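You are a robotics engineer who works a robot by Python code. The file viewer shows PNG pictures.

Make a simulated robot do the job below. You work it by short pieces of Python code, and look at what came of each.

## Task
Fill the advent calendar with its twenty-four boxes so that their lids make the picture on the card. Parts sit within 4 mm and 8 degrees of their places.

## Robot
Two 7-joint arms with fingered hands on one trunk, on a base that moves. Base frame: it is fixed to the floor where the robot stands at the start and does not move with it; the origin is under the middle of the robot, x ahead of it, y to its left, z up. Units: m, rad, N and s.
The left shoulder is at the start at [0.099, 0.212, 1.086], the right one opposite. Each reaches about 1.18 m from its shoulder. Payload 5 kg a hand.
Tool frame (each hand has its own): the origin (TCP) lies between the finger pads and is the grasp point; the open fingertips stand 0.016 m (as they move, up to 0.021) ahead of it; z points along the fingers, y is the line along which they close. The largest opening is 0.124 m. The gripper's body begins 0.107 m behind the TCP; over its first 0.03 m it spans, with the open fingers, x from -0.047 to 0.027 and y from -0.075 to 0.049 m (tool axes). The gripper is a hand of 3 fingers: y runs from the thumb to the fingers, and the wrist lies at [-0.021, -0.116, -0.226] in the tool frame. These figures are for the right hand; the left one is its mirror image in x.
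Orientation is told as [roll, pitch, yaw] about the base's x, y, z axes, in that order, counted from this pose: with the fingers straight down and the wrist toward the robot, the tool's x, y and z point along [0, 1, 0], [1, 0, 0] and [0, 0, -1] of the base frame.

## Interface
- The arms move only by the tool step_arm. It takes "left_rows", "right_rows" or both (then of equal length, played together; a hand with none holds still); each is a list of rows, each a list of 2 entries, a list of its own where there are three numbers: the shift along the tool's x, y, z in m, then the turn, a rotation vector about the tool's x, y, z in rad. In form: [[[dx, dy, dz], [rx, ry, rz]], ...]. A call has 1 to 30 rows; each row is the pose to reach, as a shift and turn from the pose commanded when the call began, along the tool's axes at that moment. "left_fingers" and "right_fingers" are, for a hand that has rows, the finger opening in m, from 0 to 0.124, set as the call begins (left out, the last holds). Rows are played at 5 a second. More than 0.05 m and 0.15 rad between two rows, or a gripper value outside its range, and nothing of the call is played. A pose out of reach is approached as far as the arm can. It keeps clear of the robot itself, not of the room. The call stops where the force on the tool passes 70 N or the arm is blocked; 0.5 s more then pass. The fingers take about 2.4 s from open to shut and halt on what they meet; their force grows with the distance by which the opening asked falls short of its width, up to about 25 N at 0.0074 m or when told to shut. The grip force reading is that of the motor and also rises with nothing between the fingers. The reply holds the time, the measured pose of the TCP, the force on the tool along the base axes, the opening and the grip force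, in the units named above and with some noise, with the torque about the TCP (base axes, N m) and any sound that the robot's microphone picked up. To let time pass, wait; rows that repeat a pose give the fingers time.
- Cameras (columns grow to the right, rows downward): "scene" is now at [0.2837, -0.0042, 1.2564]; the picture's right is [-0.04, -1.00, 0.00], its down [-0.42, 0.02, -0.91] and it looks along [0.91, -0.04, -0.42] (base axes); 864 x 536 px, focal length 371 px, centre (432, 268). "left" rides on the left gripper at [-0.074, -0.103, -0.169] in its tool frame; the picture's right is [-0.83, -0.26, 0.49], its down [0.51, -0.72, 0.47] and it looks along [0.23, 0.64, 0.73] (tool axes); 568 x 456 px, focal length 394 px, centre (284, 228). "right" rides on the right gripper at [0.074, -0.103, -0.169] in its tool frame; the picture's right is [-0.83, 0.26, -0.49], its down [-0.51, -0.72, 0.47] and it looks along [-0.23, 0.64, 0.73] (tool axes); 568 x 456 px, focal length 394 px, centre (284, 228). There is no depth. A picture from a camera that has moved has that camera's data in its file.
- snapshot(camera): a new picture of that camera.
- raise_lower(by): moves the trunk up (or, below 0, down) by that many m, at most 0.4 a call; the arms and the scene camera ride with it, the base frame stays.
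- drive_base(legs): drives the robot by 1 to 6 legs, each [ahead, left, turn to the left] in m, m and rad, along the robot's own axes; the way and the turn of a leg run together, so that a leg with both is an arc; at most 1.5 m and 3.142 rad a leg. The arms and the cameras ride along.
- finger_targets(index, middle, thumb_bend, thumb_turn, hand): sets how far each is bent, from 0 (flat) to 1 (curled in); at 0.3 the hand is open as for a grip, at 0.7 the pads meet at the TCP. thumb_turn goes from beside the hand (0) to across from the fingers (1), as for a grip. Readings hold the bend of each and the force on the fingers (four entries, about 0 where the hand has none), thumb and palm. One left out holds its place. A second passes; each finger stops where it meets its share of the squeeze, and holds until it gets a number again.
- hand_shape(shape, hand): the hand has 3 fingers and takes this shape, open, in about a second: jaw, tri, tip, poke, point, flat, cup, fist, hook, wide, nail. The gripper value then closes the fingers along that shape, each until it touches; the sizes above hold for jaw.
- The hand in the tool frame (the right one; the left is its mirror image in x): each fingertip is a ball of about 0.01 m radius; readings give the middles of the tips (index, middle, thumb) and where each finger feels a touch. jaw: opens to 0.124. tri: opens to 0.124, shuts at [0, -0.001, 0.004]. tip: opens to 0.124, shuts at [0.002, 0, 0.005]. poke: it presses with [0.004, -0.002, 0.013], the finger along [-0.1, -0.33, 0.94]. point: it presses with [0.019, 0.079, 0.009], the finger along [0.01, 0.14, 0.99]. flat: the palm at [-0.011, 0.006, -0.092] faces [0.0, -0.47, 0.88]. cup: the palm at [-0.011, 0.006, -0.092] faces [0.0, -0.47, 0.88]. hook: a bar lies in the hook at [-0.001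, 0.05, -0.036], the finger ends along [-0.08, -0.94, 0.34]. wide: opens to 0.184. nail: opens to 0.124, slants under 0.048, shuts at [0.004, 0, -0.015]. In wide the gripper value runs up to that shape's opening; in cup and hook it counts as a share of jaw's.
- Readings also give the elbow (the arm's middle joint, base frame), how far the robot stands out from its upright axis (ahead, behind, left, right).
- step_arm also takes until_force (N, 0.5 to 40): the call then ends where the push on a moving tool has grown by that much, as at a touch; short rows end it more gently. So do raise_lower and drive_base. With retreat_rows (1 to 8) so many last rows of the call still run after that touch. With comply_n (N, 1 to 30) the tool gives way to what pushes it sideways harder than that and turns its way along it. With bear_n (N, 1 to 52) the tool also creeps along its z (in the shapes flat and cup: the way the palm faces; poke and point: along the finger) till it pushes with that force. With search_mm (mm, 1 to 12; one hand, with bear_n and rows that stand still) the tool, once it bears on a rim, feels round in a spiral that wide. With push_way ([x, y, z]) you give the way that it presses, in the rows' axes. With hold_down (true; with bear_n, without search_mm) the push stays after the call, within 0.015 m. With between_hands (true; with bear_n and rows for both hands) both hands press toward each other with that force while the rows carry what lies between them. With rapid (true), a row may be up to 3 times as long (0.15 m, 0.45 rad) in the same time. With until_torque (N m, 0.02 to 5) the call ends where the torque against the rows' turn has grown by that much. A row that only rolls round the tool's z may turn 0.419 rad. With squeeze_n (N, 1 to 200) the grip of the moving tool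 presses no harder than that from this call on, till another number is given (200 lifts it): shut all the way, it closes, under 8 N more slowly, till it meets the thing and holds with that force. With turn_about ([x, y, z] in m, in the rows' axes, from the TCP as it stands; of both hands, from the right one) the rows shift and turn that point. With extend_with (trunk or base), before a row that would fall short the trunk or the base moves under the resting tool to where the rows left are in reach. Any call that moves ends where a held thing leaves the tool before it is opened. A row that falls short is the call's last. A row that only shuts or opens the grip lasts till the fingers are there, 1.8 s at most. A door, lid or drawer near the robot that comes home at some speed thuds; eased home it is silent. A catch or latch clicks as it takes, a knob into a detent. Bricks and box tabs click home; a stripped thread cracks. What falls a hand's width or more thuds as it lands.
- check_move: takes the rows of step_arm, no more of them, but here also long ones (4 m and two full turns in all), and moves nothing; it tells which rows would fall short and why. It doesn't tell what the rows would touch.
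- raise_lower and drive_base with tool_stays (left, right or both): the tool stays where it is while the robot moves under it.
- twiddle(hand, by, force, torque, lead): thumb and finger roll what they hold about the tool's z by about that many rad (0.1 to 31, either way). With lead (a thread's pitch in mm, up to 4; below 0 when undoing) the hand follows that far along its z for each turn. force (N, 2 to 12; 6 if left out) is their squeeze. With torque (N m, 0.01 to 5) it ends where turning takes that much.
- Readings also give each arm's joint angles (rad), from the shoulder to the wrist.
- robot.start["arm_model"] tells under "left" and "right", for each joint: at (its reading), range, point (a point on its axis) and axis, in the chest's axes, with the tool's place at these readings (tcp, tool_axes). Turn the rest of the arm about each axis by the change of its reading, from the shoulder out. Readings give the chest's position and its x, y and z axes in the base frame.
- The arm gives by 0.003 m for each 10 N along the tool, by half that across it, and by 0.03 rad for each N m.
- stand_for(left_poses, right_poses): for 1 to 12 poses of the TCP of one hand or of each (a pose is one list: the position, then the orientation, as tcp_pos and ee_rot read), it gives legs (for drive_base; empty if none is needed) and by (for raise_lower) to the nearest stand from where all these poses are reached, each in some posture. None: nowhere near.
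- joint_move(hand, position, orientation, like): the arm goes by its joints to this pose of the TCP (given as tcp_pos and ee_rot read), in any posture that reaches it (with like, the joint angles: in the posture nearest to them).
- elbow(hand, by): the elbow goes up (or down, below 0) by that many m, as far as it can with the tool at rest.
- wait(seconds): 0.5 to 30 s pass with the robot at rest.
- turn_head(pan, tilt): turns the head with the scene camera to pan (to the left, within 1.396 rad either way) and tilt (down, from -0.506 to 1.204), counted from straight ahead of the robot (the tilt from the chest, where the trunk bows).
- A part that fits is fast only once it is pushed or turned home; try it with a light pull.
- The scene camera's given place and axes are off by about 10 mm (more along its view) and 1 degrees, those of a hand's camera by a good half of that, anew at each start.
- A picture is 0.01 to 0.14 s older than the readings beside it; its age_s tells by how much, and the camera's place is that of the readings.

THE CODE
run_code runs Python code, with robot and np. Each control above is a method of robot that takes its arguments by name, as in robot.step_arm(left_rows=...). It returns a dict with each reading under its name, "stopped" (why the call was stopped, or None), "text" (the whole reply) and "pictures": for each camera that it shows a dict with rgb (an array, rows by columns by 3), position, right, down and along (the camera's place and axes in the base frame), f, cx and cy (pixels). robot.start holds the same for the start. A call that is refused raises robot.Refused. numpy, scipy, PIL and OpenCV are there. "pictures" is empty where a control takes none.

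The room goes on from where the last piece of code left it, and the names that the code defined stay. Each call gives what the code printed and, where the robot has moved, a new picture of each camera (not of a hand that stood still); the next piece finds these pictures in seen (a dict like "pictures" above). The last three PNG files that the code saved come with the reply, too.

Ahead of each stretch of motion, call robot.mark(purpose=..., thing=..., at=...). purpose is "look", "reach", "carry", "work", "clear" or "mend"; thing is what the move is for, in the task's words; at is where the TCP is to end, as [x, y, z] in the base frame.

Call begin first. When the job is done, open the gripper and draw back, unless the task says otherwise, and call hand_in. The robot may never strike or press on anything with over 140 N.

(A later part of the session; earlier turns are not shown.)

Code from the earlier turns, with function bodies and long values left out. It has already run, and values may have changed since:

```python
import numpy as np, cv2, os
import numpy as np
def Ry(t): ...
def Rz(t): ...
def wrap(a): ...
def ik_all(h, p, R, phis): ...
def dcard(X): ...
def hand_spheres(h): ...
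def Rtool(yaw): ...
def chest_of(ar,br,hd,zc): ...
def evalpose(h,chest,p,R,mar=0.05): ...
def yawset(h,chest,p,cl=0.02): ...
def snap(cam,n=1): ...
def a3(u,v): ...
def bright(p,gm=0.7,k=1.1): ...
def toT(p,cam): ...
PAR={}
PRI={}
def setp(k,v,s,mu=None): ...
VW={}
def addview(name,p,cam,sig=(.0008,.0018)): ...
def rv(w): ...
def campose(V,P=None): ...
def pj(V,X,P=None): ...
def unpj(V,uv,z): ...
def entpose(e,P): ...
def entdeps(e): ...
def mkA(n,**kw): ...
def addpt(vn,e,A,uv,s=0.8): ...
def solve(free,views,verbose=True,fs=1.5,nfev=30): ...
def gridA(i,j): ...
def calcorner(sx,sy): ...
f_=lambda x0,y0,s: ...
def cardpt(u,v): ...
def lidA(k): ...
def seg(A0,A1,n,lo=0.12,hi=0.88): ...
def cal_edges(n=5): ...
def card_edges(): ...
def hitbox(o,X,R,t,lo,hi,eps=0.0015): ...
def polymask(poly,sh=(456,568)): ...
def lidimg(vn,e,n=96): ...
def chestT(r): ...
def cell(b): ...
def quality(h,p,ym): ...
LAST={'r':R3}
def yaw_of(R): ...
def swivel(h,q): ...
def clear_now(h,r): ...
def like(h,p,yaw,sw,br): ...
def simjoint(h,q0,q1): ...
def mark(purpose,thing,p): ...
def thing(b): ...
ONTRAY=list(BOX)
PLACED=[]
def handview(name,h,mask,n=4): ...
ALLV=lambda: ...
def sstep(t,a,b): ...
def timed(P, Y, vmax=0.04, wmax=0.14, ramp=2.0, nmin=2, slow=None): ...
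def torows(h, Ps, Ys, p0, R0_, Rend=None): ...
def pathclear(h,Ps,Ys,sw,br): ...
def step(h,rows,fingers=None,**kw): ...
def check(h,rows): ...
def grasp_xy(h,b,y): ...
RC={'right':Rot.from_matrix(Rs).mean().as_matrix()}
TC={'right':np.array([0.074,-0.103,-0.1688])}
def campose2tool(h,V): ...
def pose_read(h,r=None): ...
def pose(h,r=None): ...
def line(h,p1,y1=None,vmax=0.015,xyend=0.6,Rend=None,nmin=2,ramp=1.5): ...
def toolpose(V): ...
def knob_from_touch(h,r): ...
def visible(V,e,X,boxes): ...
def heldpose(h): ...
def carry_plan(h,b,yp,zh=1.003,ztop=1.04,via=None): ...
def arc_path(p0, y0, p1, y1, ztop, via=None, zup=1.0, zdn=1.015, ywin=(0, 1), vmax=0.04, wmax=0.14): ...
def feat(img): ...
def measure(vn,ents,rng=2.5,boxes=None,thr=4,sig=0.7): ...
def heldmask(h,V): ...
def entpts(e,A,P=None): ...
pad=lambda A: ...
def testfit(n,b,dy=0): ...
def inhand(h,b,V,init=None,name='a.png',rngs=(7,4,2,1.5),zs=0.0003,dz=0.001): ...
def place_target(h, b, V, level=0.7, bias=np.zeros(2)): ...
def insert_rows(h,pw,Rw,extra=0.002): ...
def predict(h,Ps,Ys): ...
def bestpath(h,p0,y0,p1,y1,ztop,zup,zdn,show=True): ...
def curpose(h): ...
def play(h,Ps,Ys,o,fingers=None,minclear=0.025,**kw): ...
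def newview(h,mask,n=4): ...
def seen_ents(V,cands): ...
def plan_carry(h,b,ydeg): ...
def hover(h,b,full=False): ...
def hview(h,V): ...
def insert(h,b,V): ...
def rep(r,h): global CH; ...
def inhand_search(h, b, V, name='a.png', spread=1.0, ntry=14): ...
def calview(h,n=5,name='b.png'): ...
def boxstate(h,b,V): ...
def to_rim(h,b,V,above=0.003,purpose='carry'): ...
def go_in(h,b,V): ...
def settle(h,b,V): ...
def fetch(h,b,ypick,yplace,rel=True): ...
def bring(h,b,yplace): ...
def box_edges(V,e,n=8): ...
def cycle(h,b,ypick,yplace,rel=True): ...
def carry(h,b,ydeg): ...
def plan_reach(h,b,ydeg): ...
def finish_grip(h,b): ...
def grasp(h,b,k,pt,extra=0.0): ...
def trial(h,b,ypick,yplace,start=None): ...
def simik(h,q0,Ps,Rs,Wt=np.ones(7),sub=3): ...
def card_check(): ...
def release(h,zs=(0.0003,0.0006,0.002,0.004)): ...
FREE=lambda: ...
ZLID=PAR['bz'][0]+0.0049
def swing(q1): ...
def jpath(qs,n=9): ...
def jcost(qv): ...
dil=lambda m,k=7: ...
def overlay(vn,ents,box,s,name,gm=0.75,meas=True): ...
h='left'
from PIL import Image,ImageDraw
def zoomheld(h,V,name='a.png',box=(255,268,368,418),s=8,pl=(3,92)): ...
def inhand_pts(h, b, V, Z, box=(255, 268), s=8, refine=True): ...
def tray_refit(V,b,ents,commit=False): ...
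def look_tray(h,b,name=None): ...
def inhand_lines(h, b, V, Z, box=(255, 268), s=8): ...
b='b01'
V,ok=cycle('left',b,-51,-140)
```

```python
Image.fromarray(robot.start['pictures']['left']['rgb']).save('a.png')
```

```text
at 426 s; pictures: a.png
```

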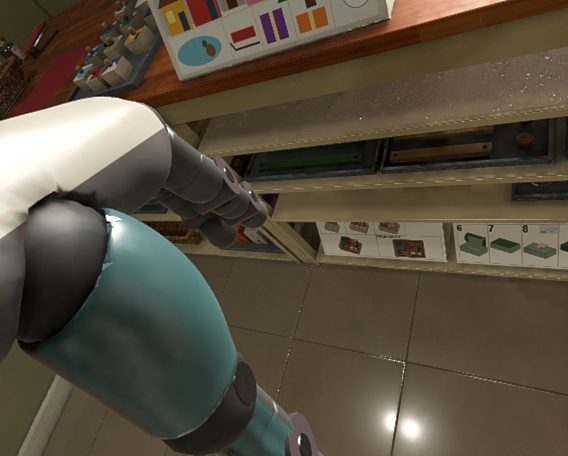

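```python
mk=np.zeros((456,568),np.uint8)
cv2.fillPoly(mk,[np.array([(0,115),(100,88),(165,105),(180,135),(240,165),(280,215),(250,260),(215,265),(250,350),(290,400),(325,425),(325,456),(150,456),(0,380)])],1)
Cc=np.array([[*cell('b%d%d'%(i,j))+np.array([da,db]),ZLID] for i in range(4) for j in range(6) for da in (-.026,.026) for db in (-.026,.026)])
Rc_,tc_,s_=entpose('card',PAR)
def camat(p,y):
    R=Rtool(y);return p+R@TC['left'],R@RC['left']
p0,R0_,y0=curpose('left');out=[]
o_,M_=camat(p0,y0);print(o_,campose(VW['l115'])[0]);print(M_.round(2),campose(VW['l115'])[1].round(2))
for a in np.arange(1.1,1.33,0.025):
  for bb in np.arange(0.95,1.4,0.025):
    for z in np.arange(1.08,1.26,0.025):
      for yd in range(-170,-50,10):
        p=np.array([a,bb,z]);o_,M_=camat(p,np.radians(yd));X=(Cc-o_)@M_
        if X[:,2].min()<0.05: continue
        uv=X[:,:2]/X[:,2:]*394+[284,228]
        if uv.min()<8 or uv[:,0].max()>560 or uv[:,1].max()>448: continue
        ii=uv.round().astype(int)
        if mk[ii[:,1],ii[:,0]].any(): continue
        area=cv2.contourArea(cv2.convexHull(uv.astype(np.float32)));far=np.linalg.norm(uv[20]-uv[22]),np.linalg.norm(uv[20]-uv[21])
        out.append((area,a,bb,z,yd,min(far)))
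out.sort(reverse=True)
for x in out[:12]: print(np.round(x,3))
print([np.round(x,3) for x in out if x[2]>=1.149][:6])
```

```text
[1.3145 1.06   1.1312] [1.3061 1.06   1.1219]
[[-0.36  0.88 -0.32]
 [ 0.79  0.11 -0.6 ]
 [-0.49 -0.47 -0.73]] [[-0.36  0.88 -0.32]
 [ 0.79  0.1  -0.61]
 [-0.5  -0.47 -0.73]]
[65118.732     1.225     1.05      1.105   -60.       30.273]
[64029.403     1.2       1.025     1.105   -60.       31.188]
[63341.707     1.225     1.025     1.105   -70.       28.655]
[61045.077     1.225     1.05      1.08    -70.       27.458]
[60665.531     1.225     1.05      1.13    -60.       29.783]
[60481.688     1.2       1.        1.155   -60.       31.341]
[59701.351     1.2       1.025     1.13    -60.       30.618]
[59667.424     1.225     1.075     1.105   -60.       28.964]
[59053.943     1.225     1.025     1.13    -70.       28.329]
[58699.765     1.2       1.05      1.105   -60.       29.846]
[57123.434     1.225     1.05      1.105   -70.       27.223]
[56632.05      1.225     1.05      1.155   -60.       29.29 ]
[array([39589.237,     1.225,     1.15 ,     1.18 ,   -60.   ,    24.674]), array([38387.439,     1.2  ,     1.15 ,     1.155,   -60.   ,    24.682]), array([38081.48 ,     1.25 ,     1.15 ,     1.155,   -70.   ,    22.43 ]), array([37546.549,     1.225,     1.15 ,     1.205,   -60.   ,    24.374]), array([36972.495,     1.225,     1.175,     1.18 ,   -60.   ,    23.782]), array([36500.601,     1.2  ,     1.15 ,     1.18 ,   -60.   ,    24.381])]
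at 426 s; pictures: none, as the robot has not moved
```

```python
print([np.round(x,3).tolist() for x in out if x[2]>=1.149 and x[4]<=-80][:4])
def clear_path(pa,ya,pe,ye):
    u=np.linspace(0,1,200);sm=u*u*(3-2*u)
    P=np.stack([pa[0]+(pe[0]-pa[0])*sm,pa[1]+(pe[1]-pa[1])*sm,pa[2]+(pe[2]-pa[2])*np.sin(u*np.pi/2)],1)
    return timed(P,ya+(ye-ya)*sm,vmax=0.035,wmax=0.13)
PE=np.array([1.235,1.16,1.16]);YE=np.radians(-75)
o_,M_=camat(PE,YE);X=(Cc-o_)@M_;uv=X[:,:2]/X[:,2:]*394+[284,228];ii=uv.round().astype(int);print(uv.min(0),uv.max(0),mk[np.clip(ii[:,1],0,455),np.clip(ii[:,0],0,567)].sum())
Ps,Ys=clear_path(p0+[0,0,0.032],y0,PE,YE);o,Q,jm=predict('left',Ps,Ys);print(len(Ps),(o[:,:3].min(0)*1e3).round(),o[:,2].max(),o[-1,3],jm.round(2))
```

```text
[[34827.809, 1.3, 1.15, 1.18, -80.0, 20.679], [34684.332, 1.275, 1.15, 1.155, -80.0, 20.522], [34434.181, 1.25, 1.15, 1.13, -80.0, 20.39], [34156.264, 1.325, 1.15, 1.13, -90.0, 19.081]]
[292.0556  25.8918] [502.3481 267.1407] 0
12 [204. 107.   0.] 7.490361848404424e-07 101.9097160639635 [0.94 0.63 0.59 0.46 2.01 0.45 0.84]
at 426 s; pictures: none, as the robot has not moved
```

```python
release('left',(0.0003,0.0006,0.002,0.005,0.016,0.032))
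p0,R0_,y0=curpose('left');Ps,Ys=clear_path(p0,y0,PE,YE);o,Q,jm=predict('left',Ps,Ys)
mark('clear','advent calendar',PE);r=play('left',Ps,Ys,o,0.124)
print(r['stopped'],r['left_grip_width'],len(PLACED),ONTRAY)
```

```text
t428.8 left stop: - p [1.2864 0.9352 0.996 ] yaw -138.0 tilt [ 0.27 -0.67] F [-0.1, 0.1, -0.1] w 0.0352 g 0.2
   q [1.662, 0.229, -1.852, 0.768, -0.785, 1.541, 1.161] swivel 106 clear hand 245 arm 102 chest z 1.375 {}
   check: every row is in reach
t431.8 left stop: - p [1.2369 1.1626 1.1609] yaw -75.3 tilt [-0.2  -0.07] F [0.7, -0.2, 0.3] w 0.1184 g 0.1
   q [2.019, 0.918, -1.963, 1.492, -0.853, 1.005, 2.155] swivel 101 clear hand 213 arm 290 chest z 1.375 {}
None 0.1184 24 []
at 432 s; pictures: scene, left
```

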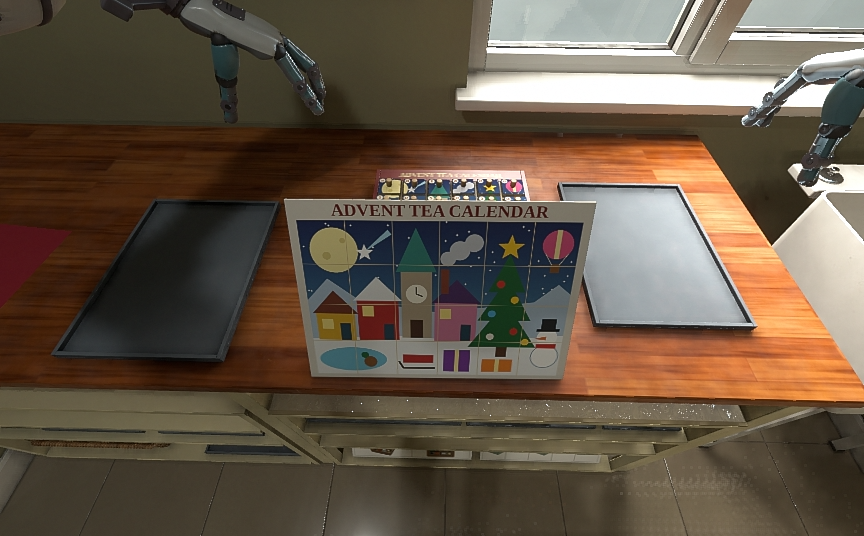

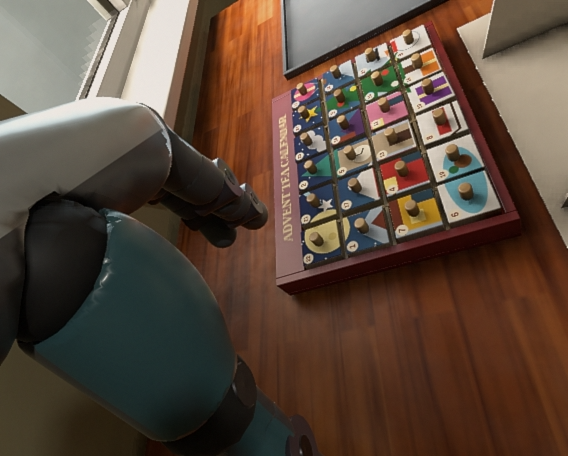

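```python
V=newview('left',(mk>0)[:,::-1],12);n=V['name'];V['bottom']=False
PRI['v_'+n]=(np.zeros(6),np.array([.003]*3+[.005]*3))
for rng in (5,3,2,1.5):
    measure(n,['cal'],rng=rng);solve(['v_'+n],[n],verbose=(rng==1.5),nfev=5,fs=1.5)
print(PAR['v_'+n].round(4))
N=150;ii,jj=np.meshgrid(np.arange(4*N),np.arange(6*N),indexing='ij');pt=PAR['cals'][0];Rc=Rz(PAR['cal'][2])
L=np.stack([(2-(ii+.5)/N)*pt,(3-(jj+.5)/N)*pt,0*ii],-1).reshape(-1,3)@Rc.T+[PAR['cal'][0],PAR['cal'][1],ZLID]
uv=pj(V,L).reshape(4*N,6*N,2).astype(np.float32);rect=cv2.remap(V['img'].astype(np.float32),uv[...,0],uv[...,1],cv2.INTER_CUBIC)
rect=(np.clip(rect/np.percentile(rect,99.5),0,1)**0.75*255).astype(np.uint8)
sc=snap('scene',6);im=np.asarray(sc['img'] if 'img' in sc else sc['rgb'],np.float32)
Hm=cv2.getPerspectiveTransform(np.float32([[296,220],[586,222],[558,374],[314,371]]),np.float32([[0,0],[6*N,0],[6*N,4*N],[0,4*N]]))
card=np.clip(cv2.warpPerspective(im,Hm,(6*N,4*N),flags=cv2.INTER_CUBIC),0,255);card=((card/card.max())**0.75*255).astype(np.uint8)
Image.fromarray(np.vstack([card,np.zeros((10,6*N,3),np.uint8),rect])).save('a.png')
card_check()
```

```text
it 3 n 511 median|r| px 0.16 out>1px 0.14
[ 0.0015 -0.0012 -0.0013  0.0046 -0.0022  0.0003]
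scene fit [('card', 78, 0.18), ('cal', 344, 0.33)] [ 0.1  0.2  0.1 -0.1 -0.7  0.3]
at 432 s; pictures: a.png
```

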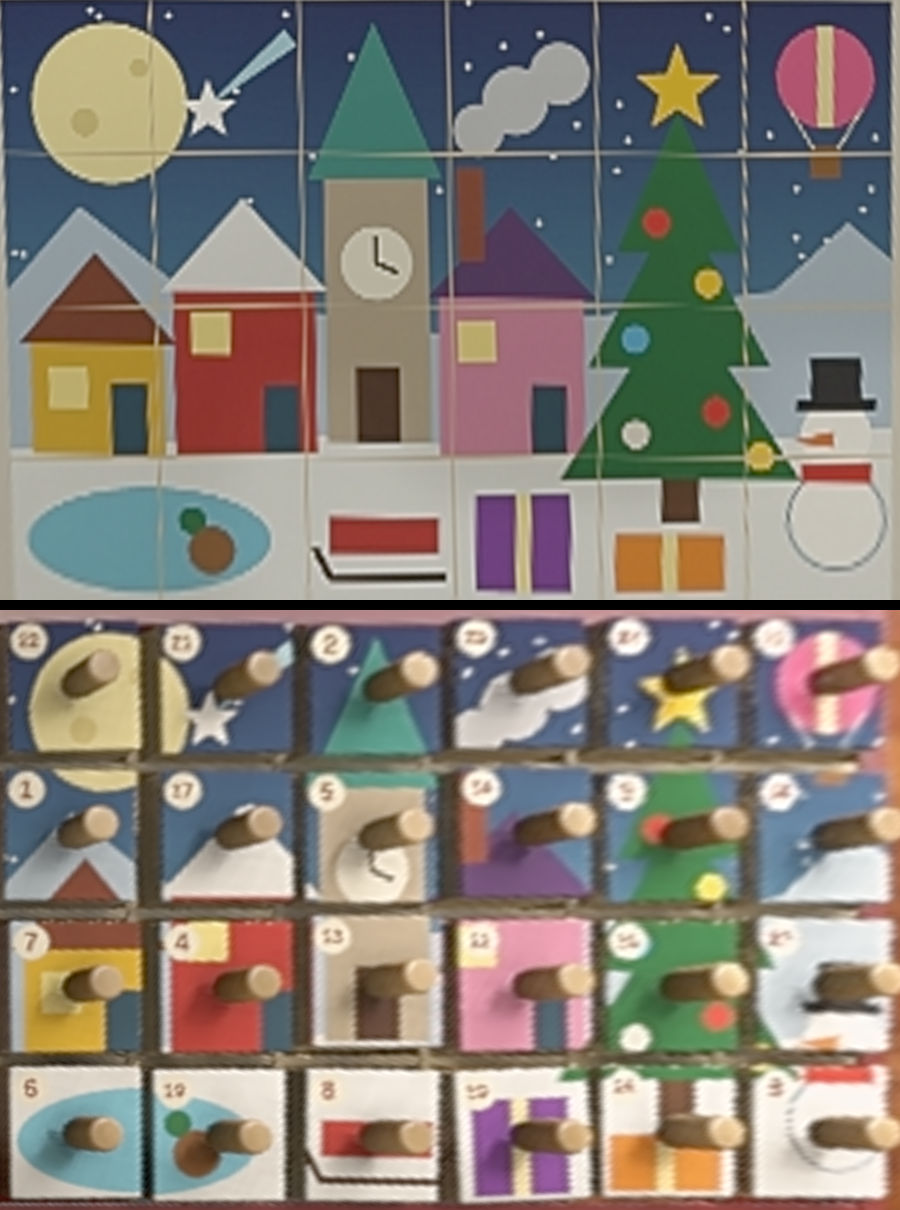

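```python
keep={e:(PAR[e].copy(),PRI[e]) for e in PLACED};res={}
for e in sorted(PLACED):
    c=cell('b'+e[2:]);setp(e,[*c,PAR['cal'][2],ZLID,0,0],[.003,.003,.1,1e-4,1e-4,1e-4])
for it,rng in enumerate((2.5,1.5,1.0)):
    for e in sorted(PLACED):
        measure(n,[e],rng=rng);solve([e],[n],verbose=False,nfev=4,fs=1)
for i in range(4):
    print(' | '.join('%5.1f %5.1f %4.1f°'%(*((PAR['b_%d%d'%(i,j)][:2]-cell('b%d%d'%(i,j)))*1e3),np.degrees(PAR['b_%d%d'%(i,j)][2]-PAR['cal'][2])) for j in range(6)))
overlay(n,sorted(PLACED),(275,15,525,285),4,'b.png',meas=False)
print(LAST['r']['left_grip_width'],LAST['r']['right_grip_width'])
```

```text
-0.2   0.1  0.9° |  -1.4  -1.1 -0.6° |  -2.6  -0.1 -0.4° |   0.3   1.3  0.4° |   0.3   0.9 -0.6° |  -0.1   2.1  0.5°
 -0.2   0.9  0.0° |   0.5  -1.0 -2.4° |  -0.8   0.3 -0.0° |   1.0  -0.6 -1.9° |  -0.7   1.0  1.2° |  -0.8   0.6  0.4°
 -0.4   0.0  1.3° |  -0.7  -0.1  3.0° |   1.1  -1.1  0.1° |  -0.1  -0.1  1.5° |  -0.5   1.3 -1.0° |   0.3  -0.1 -1.5°
  1.0  -0.0 -0.4° |  -0.2   2.1  0.1° |  -0.8   0.8 -0.4° |  -0.0   1.0  1.0° |   1.1   2.5 -0.3° |   0.5   2.0 -1.7°
0.1184 0.1238
at 432 s; pictures: b.png
```

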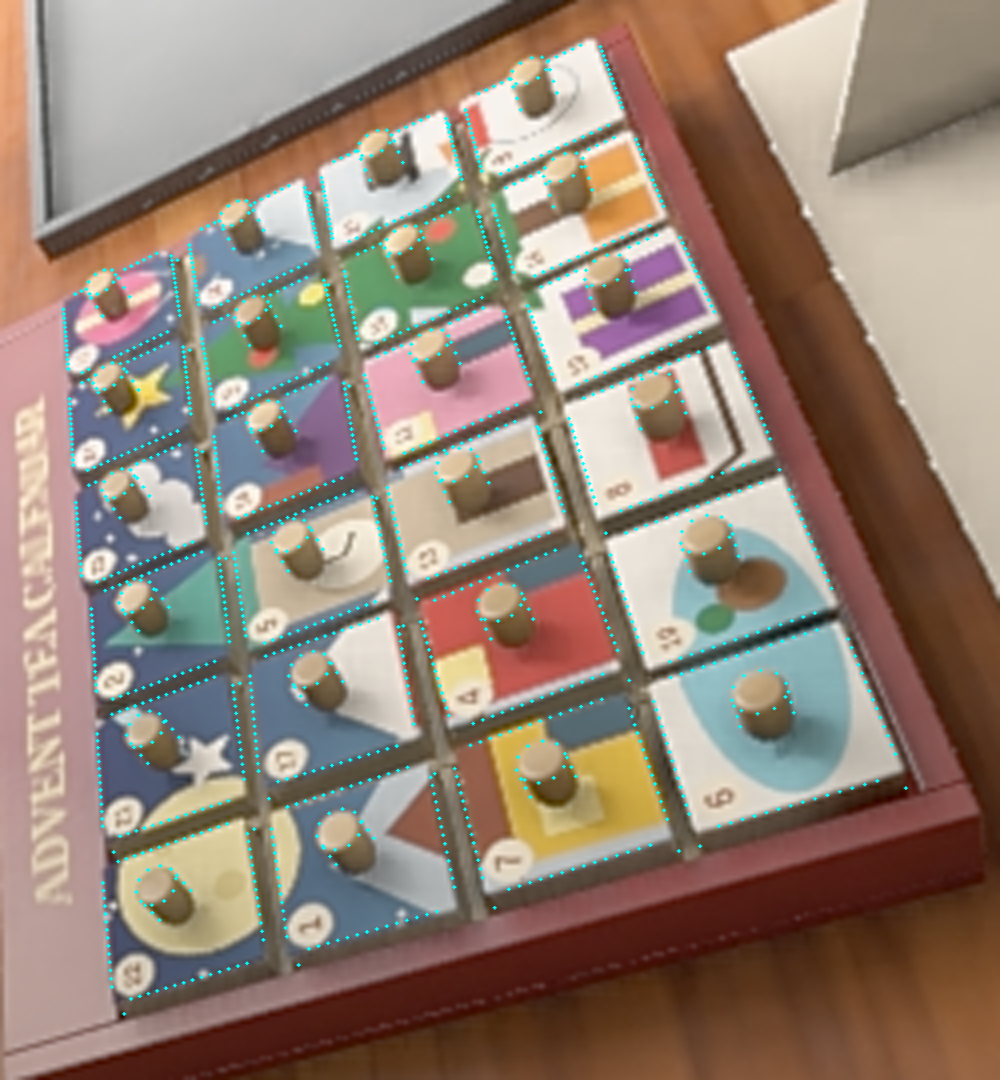

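Request:
hand_in()

```text
Handed in.
```

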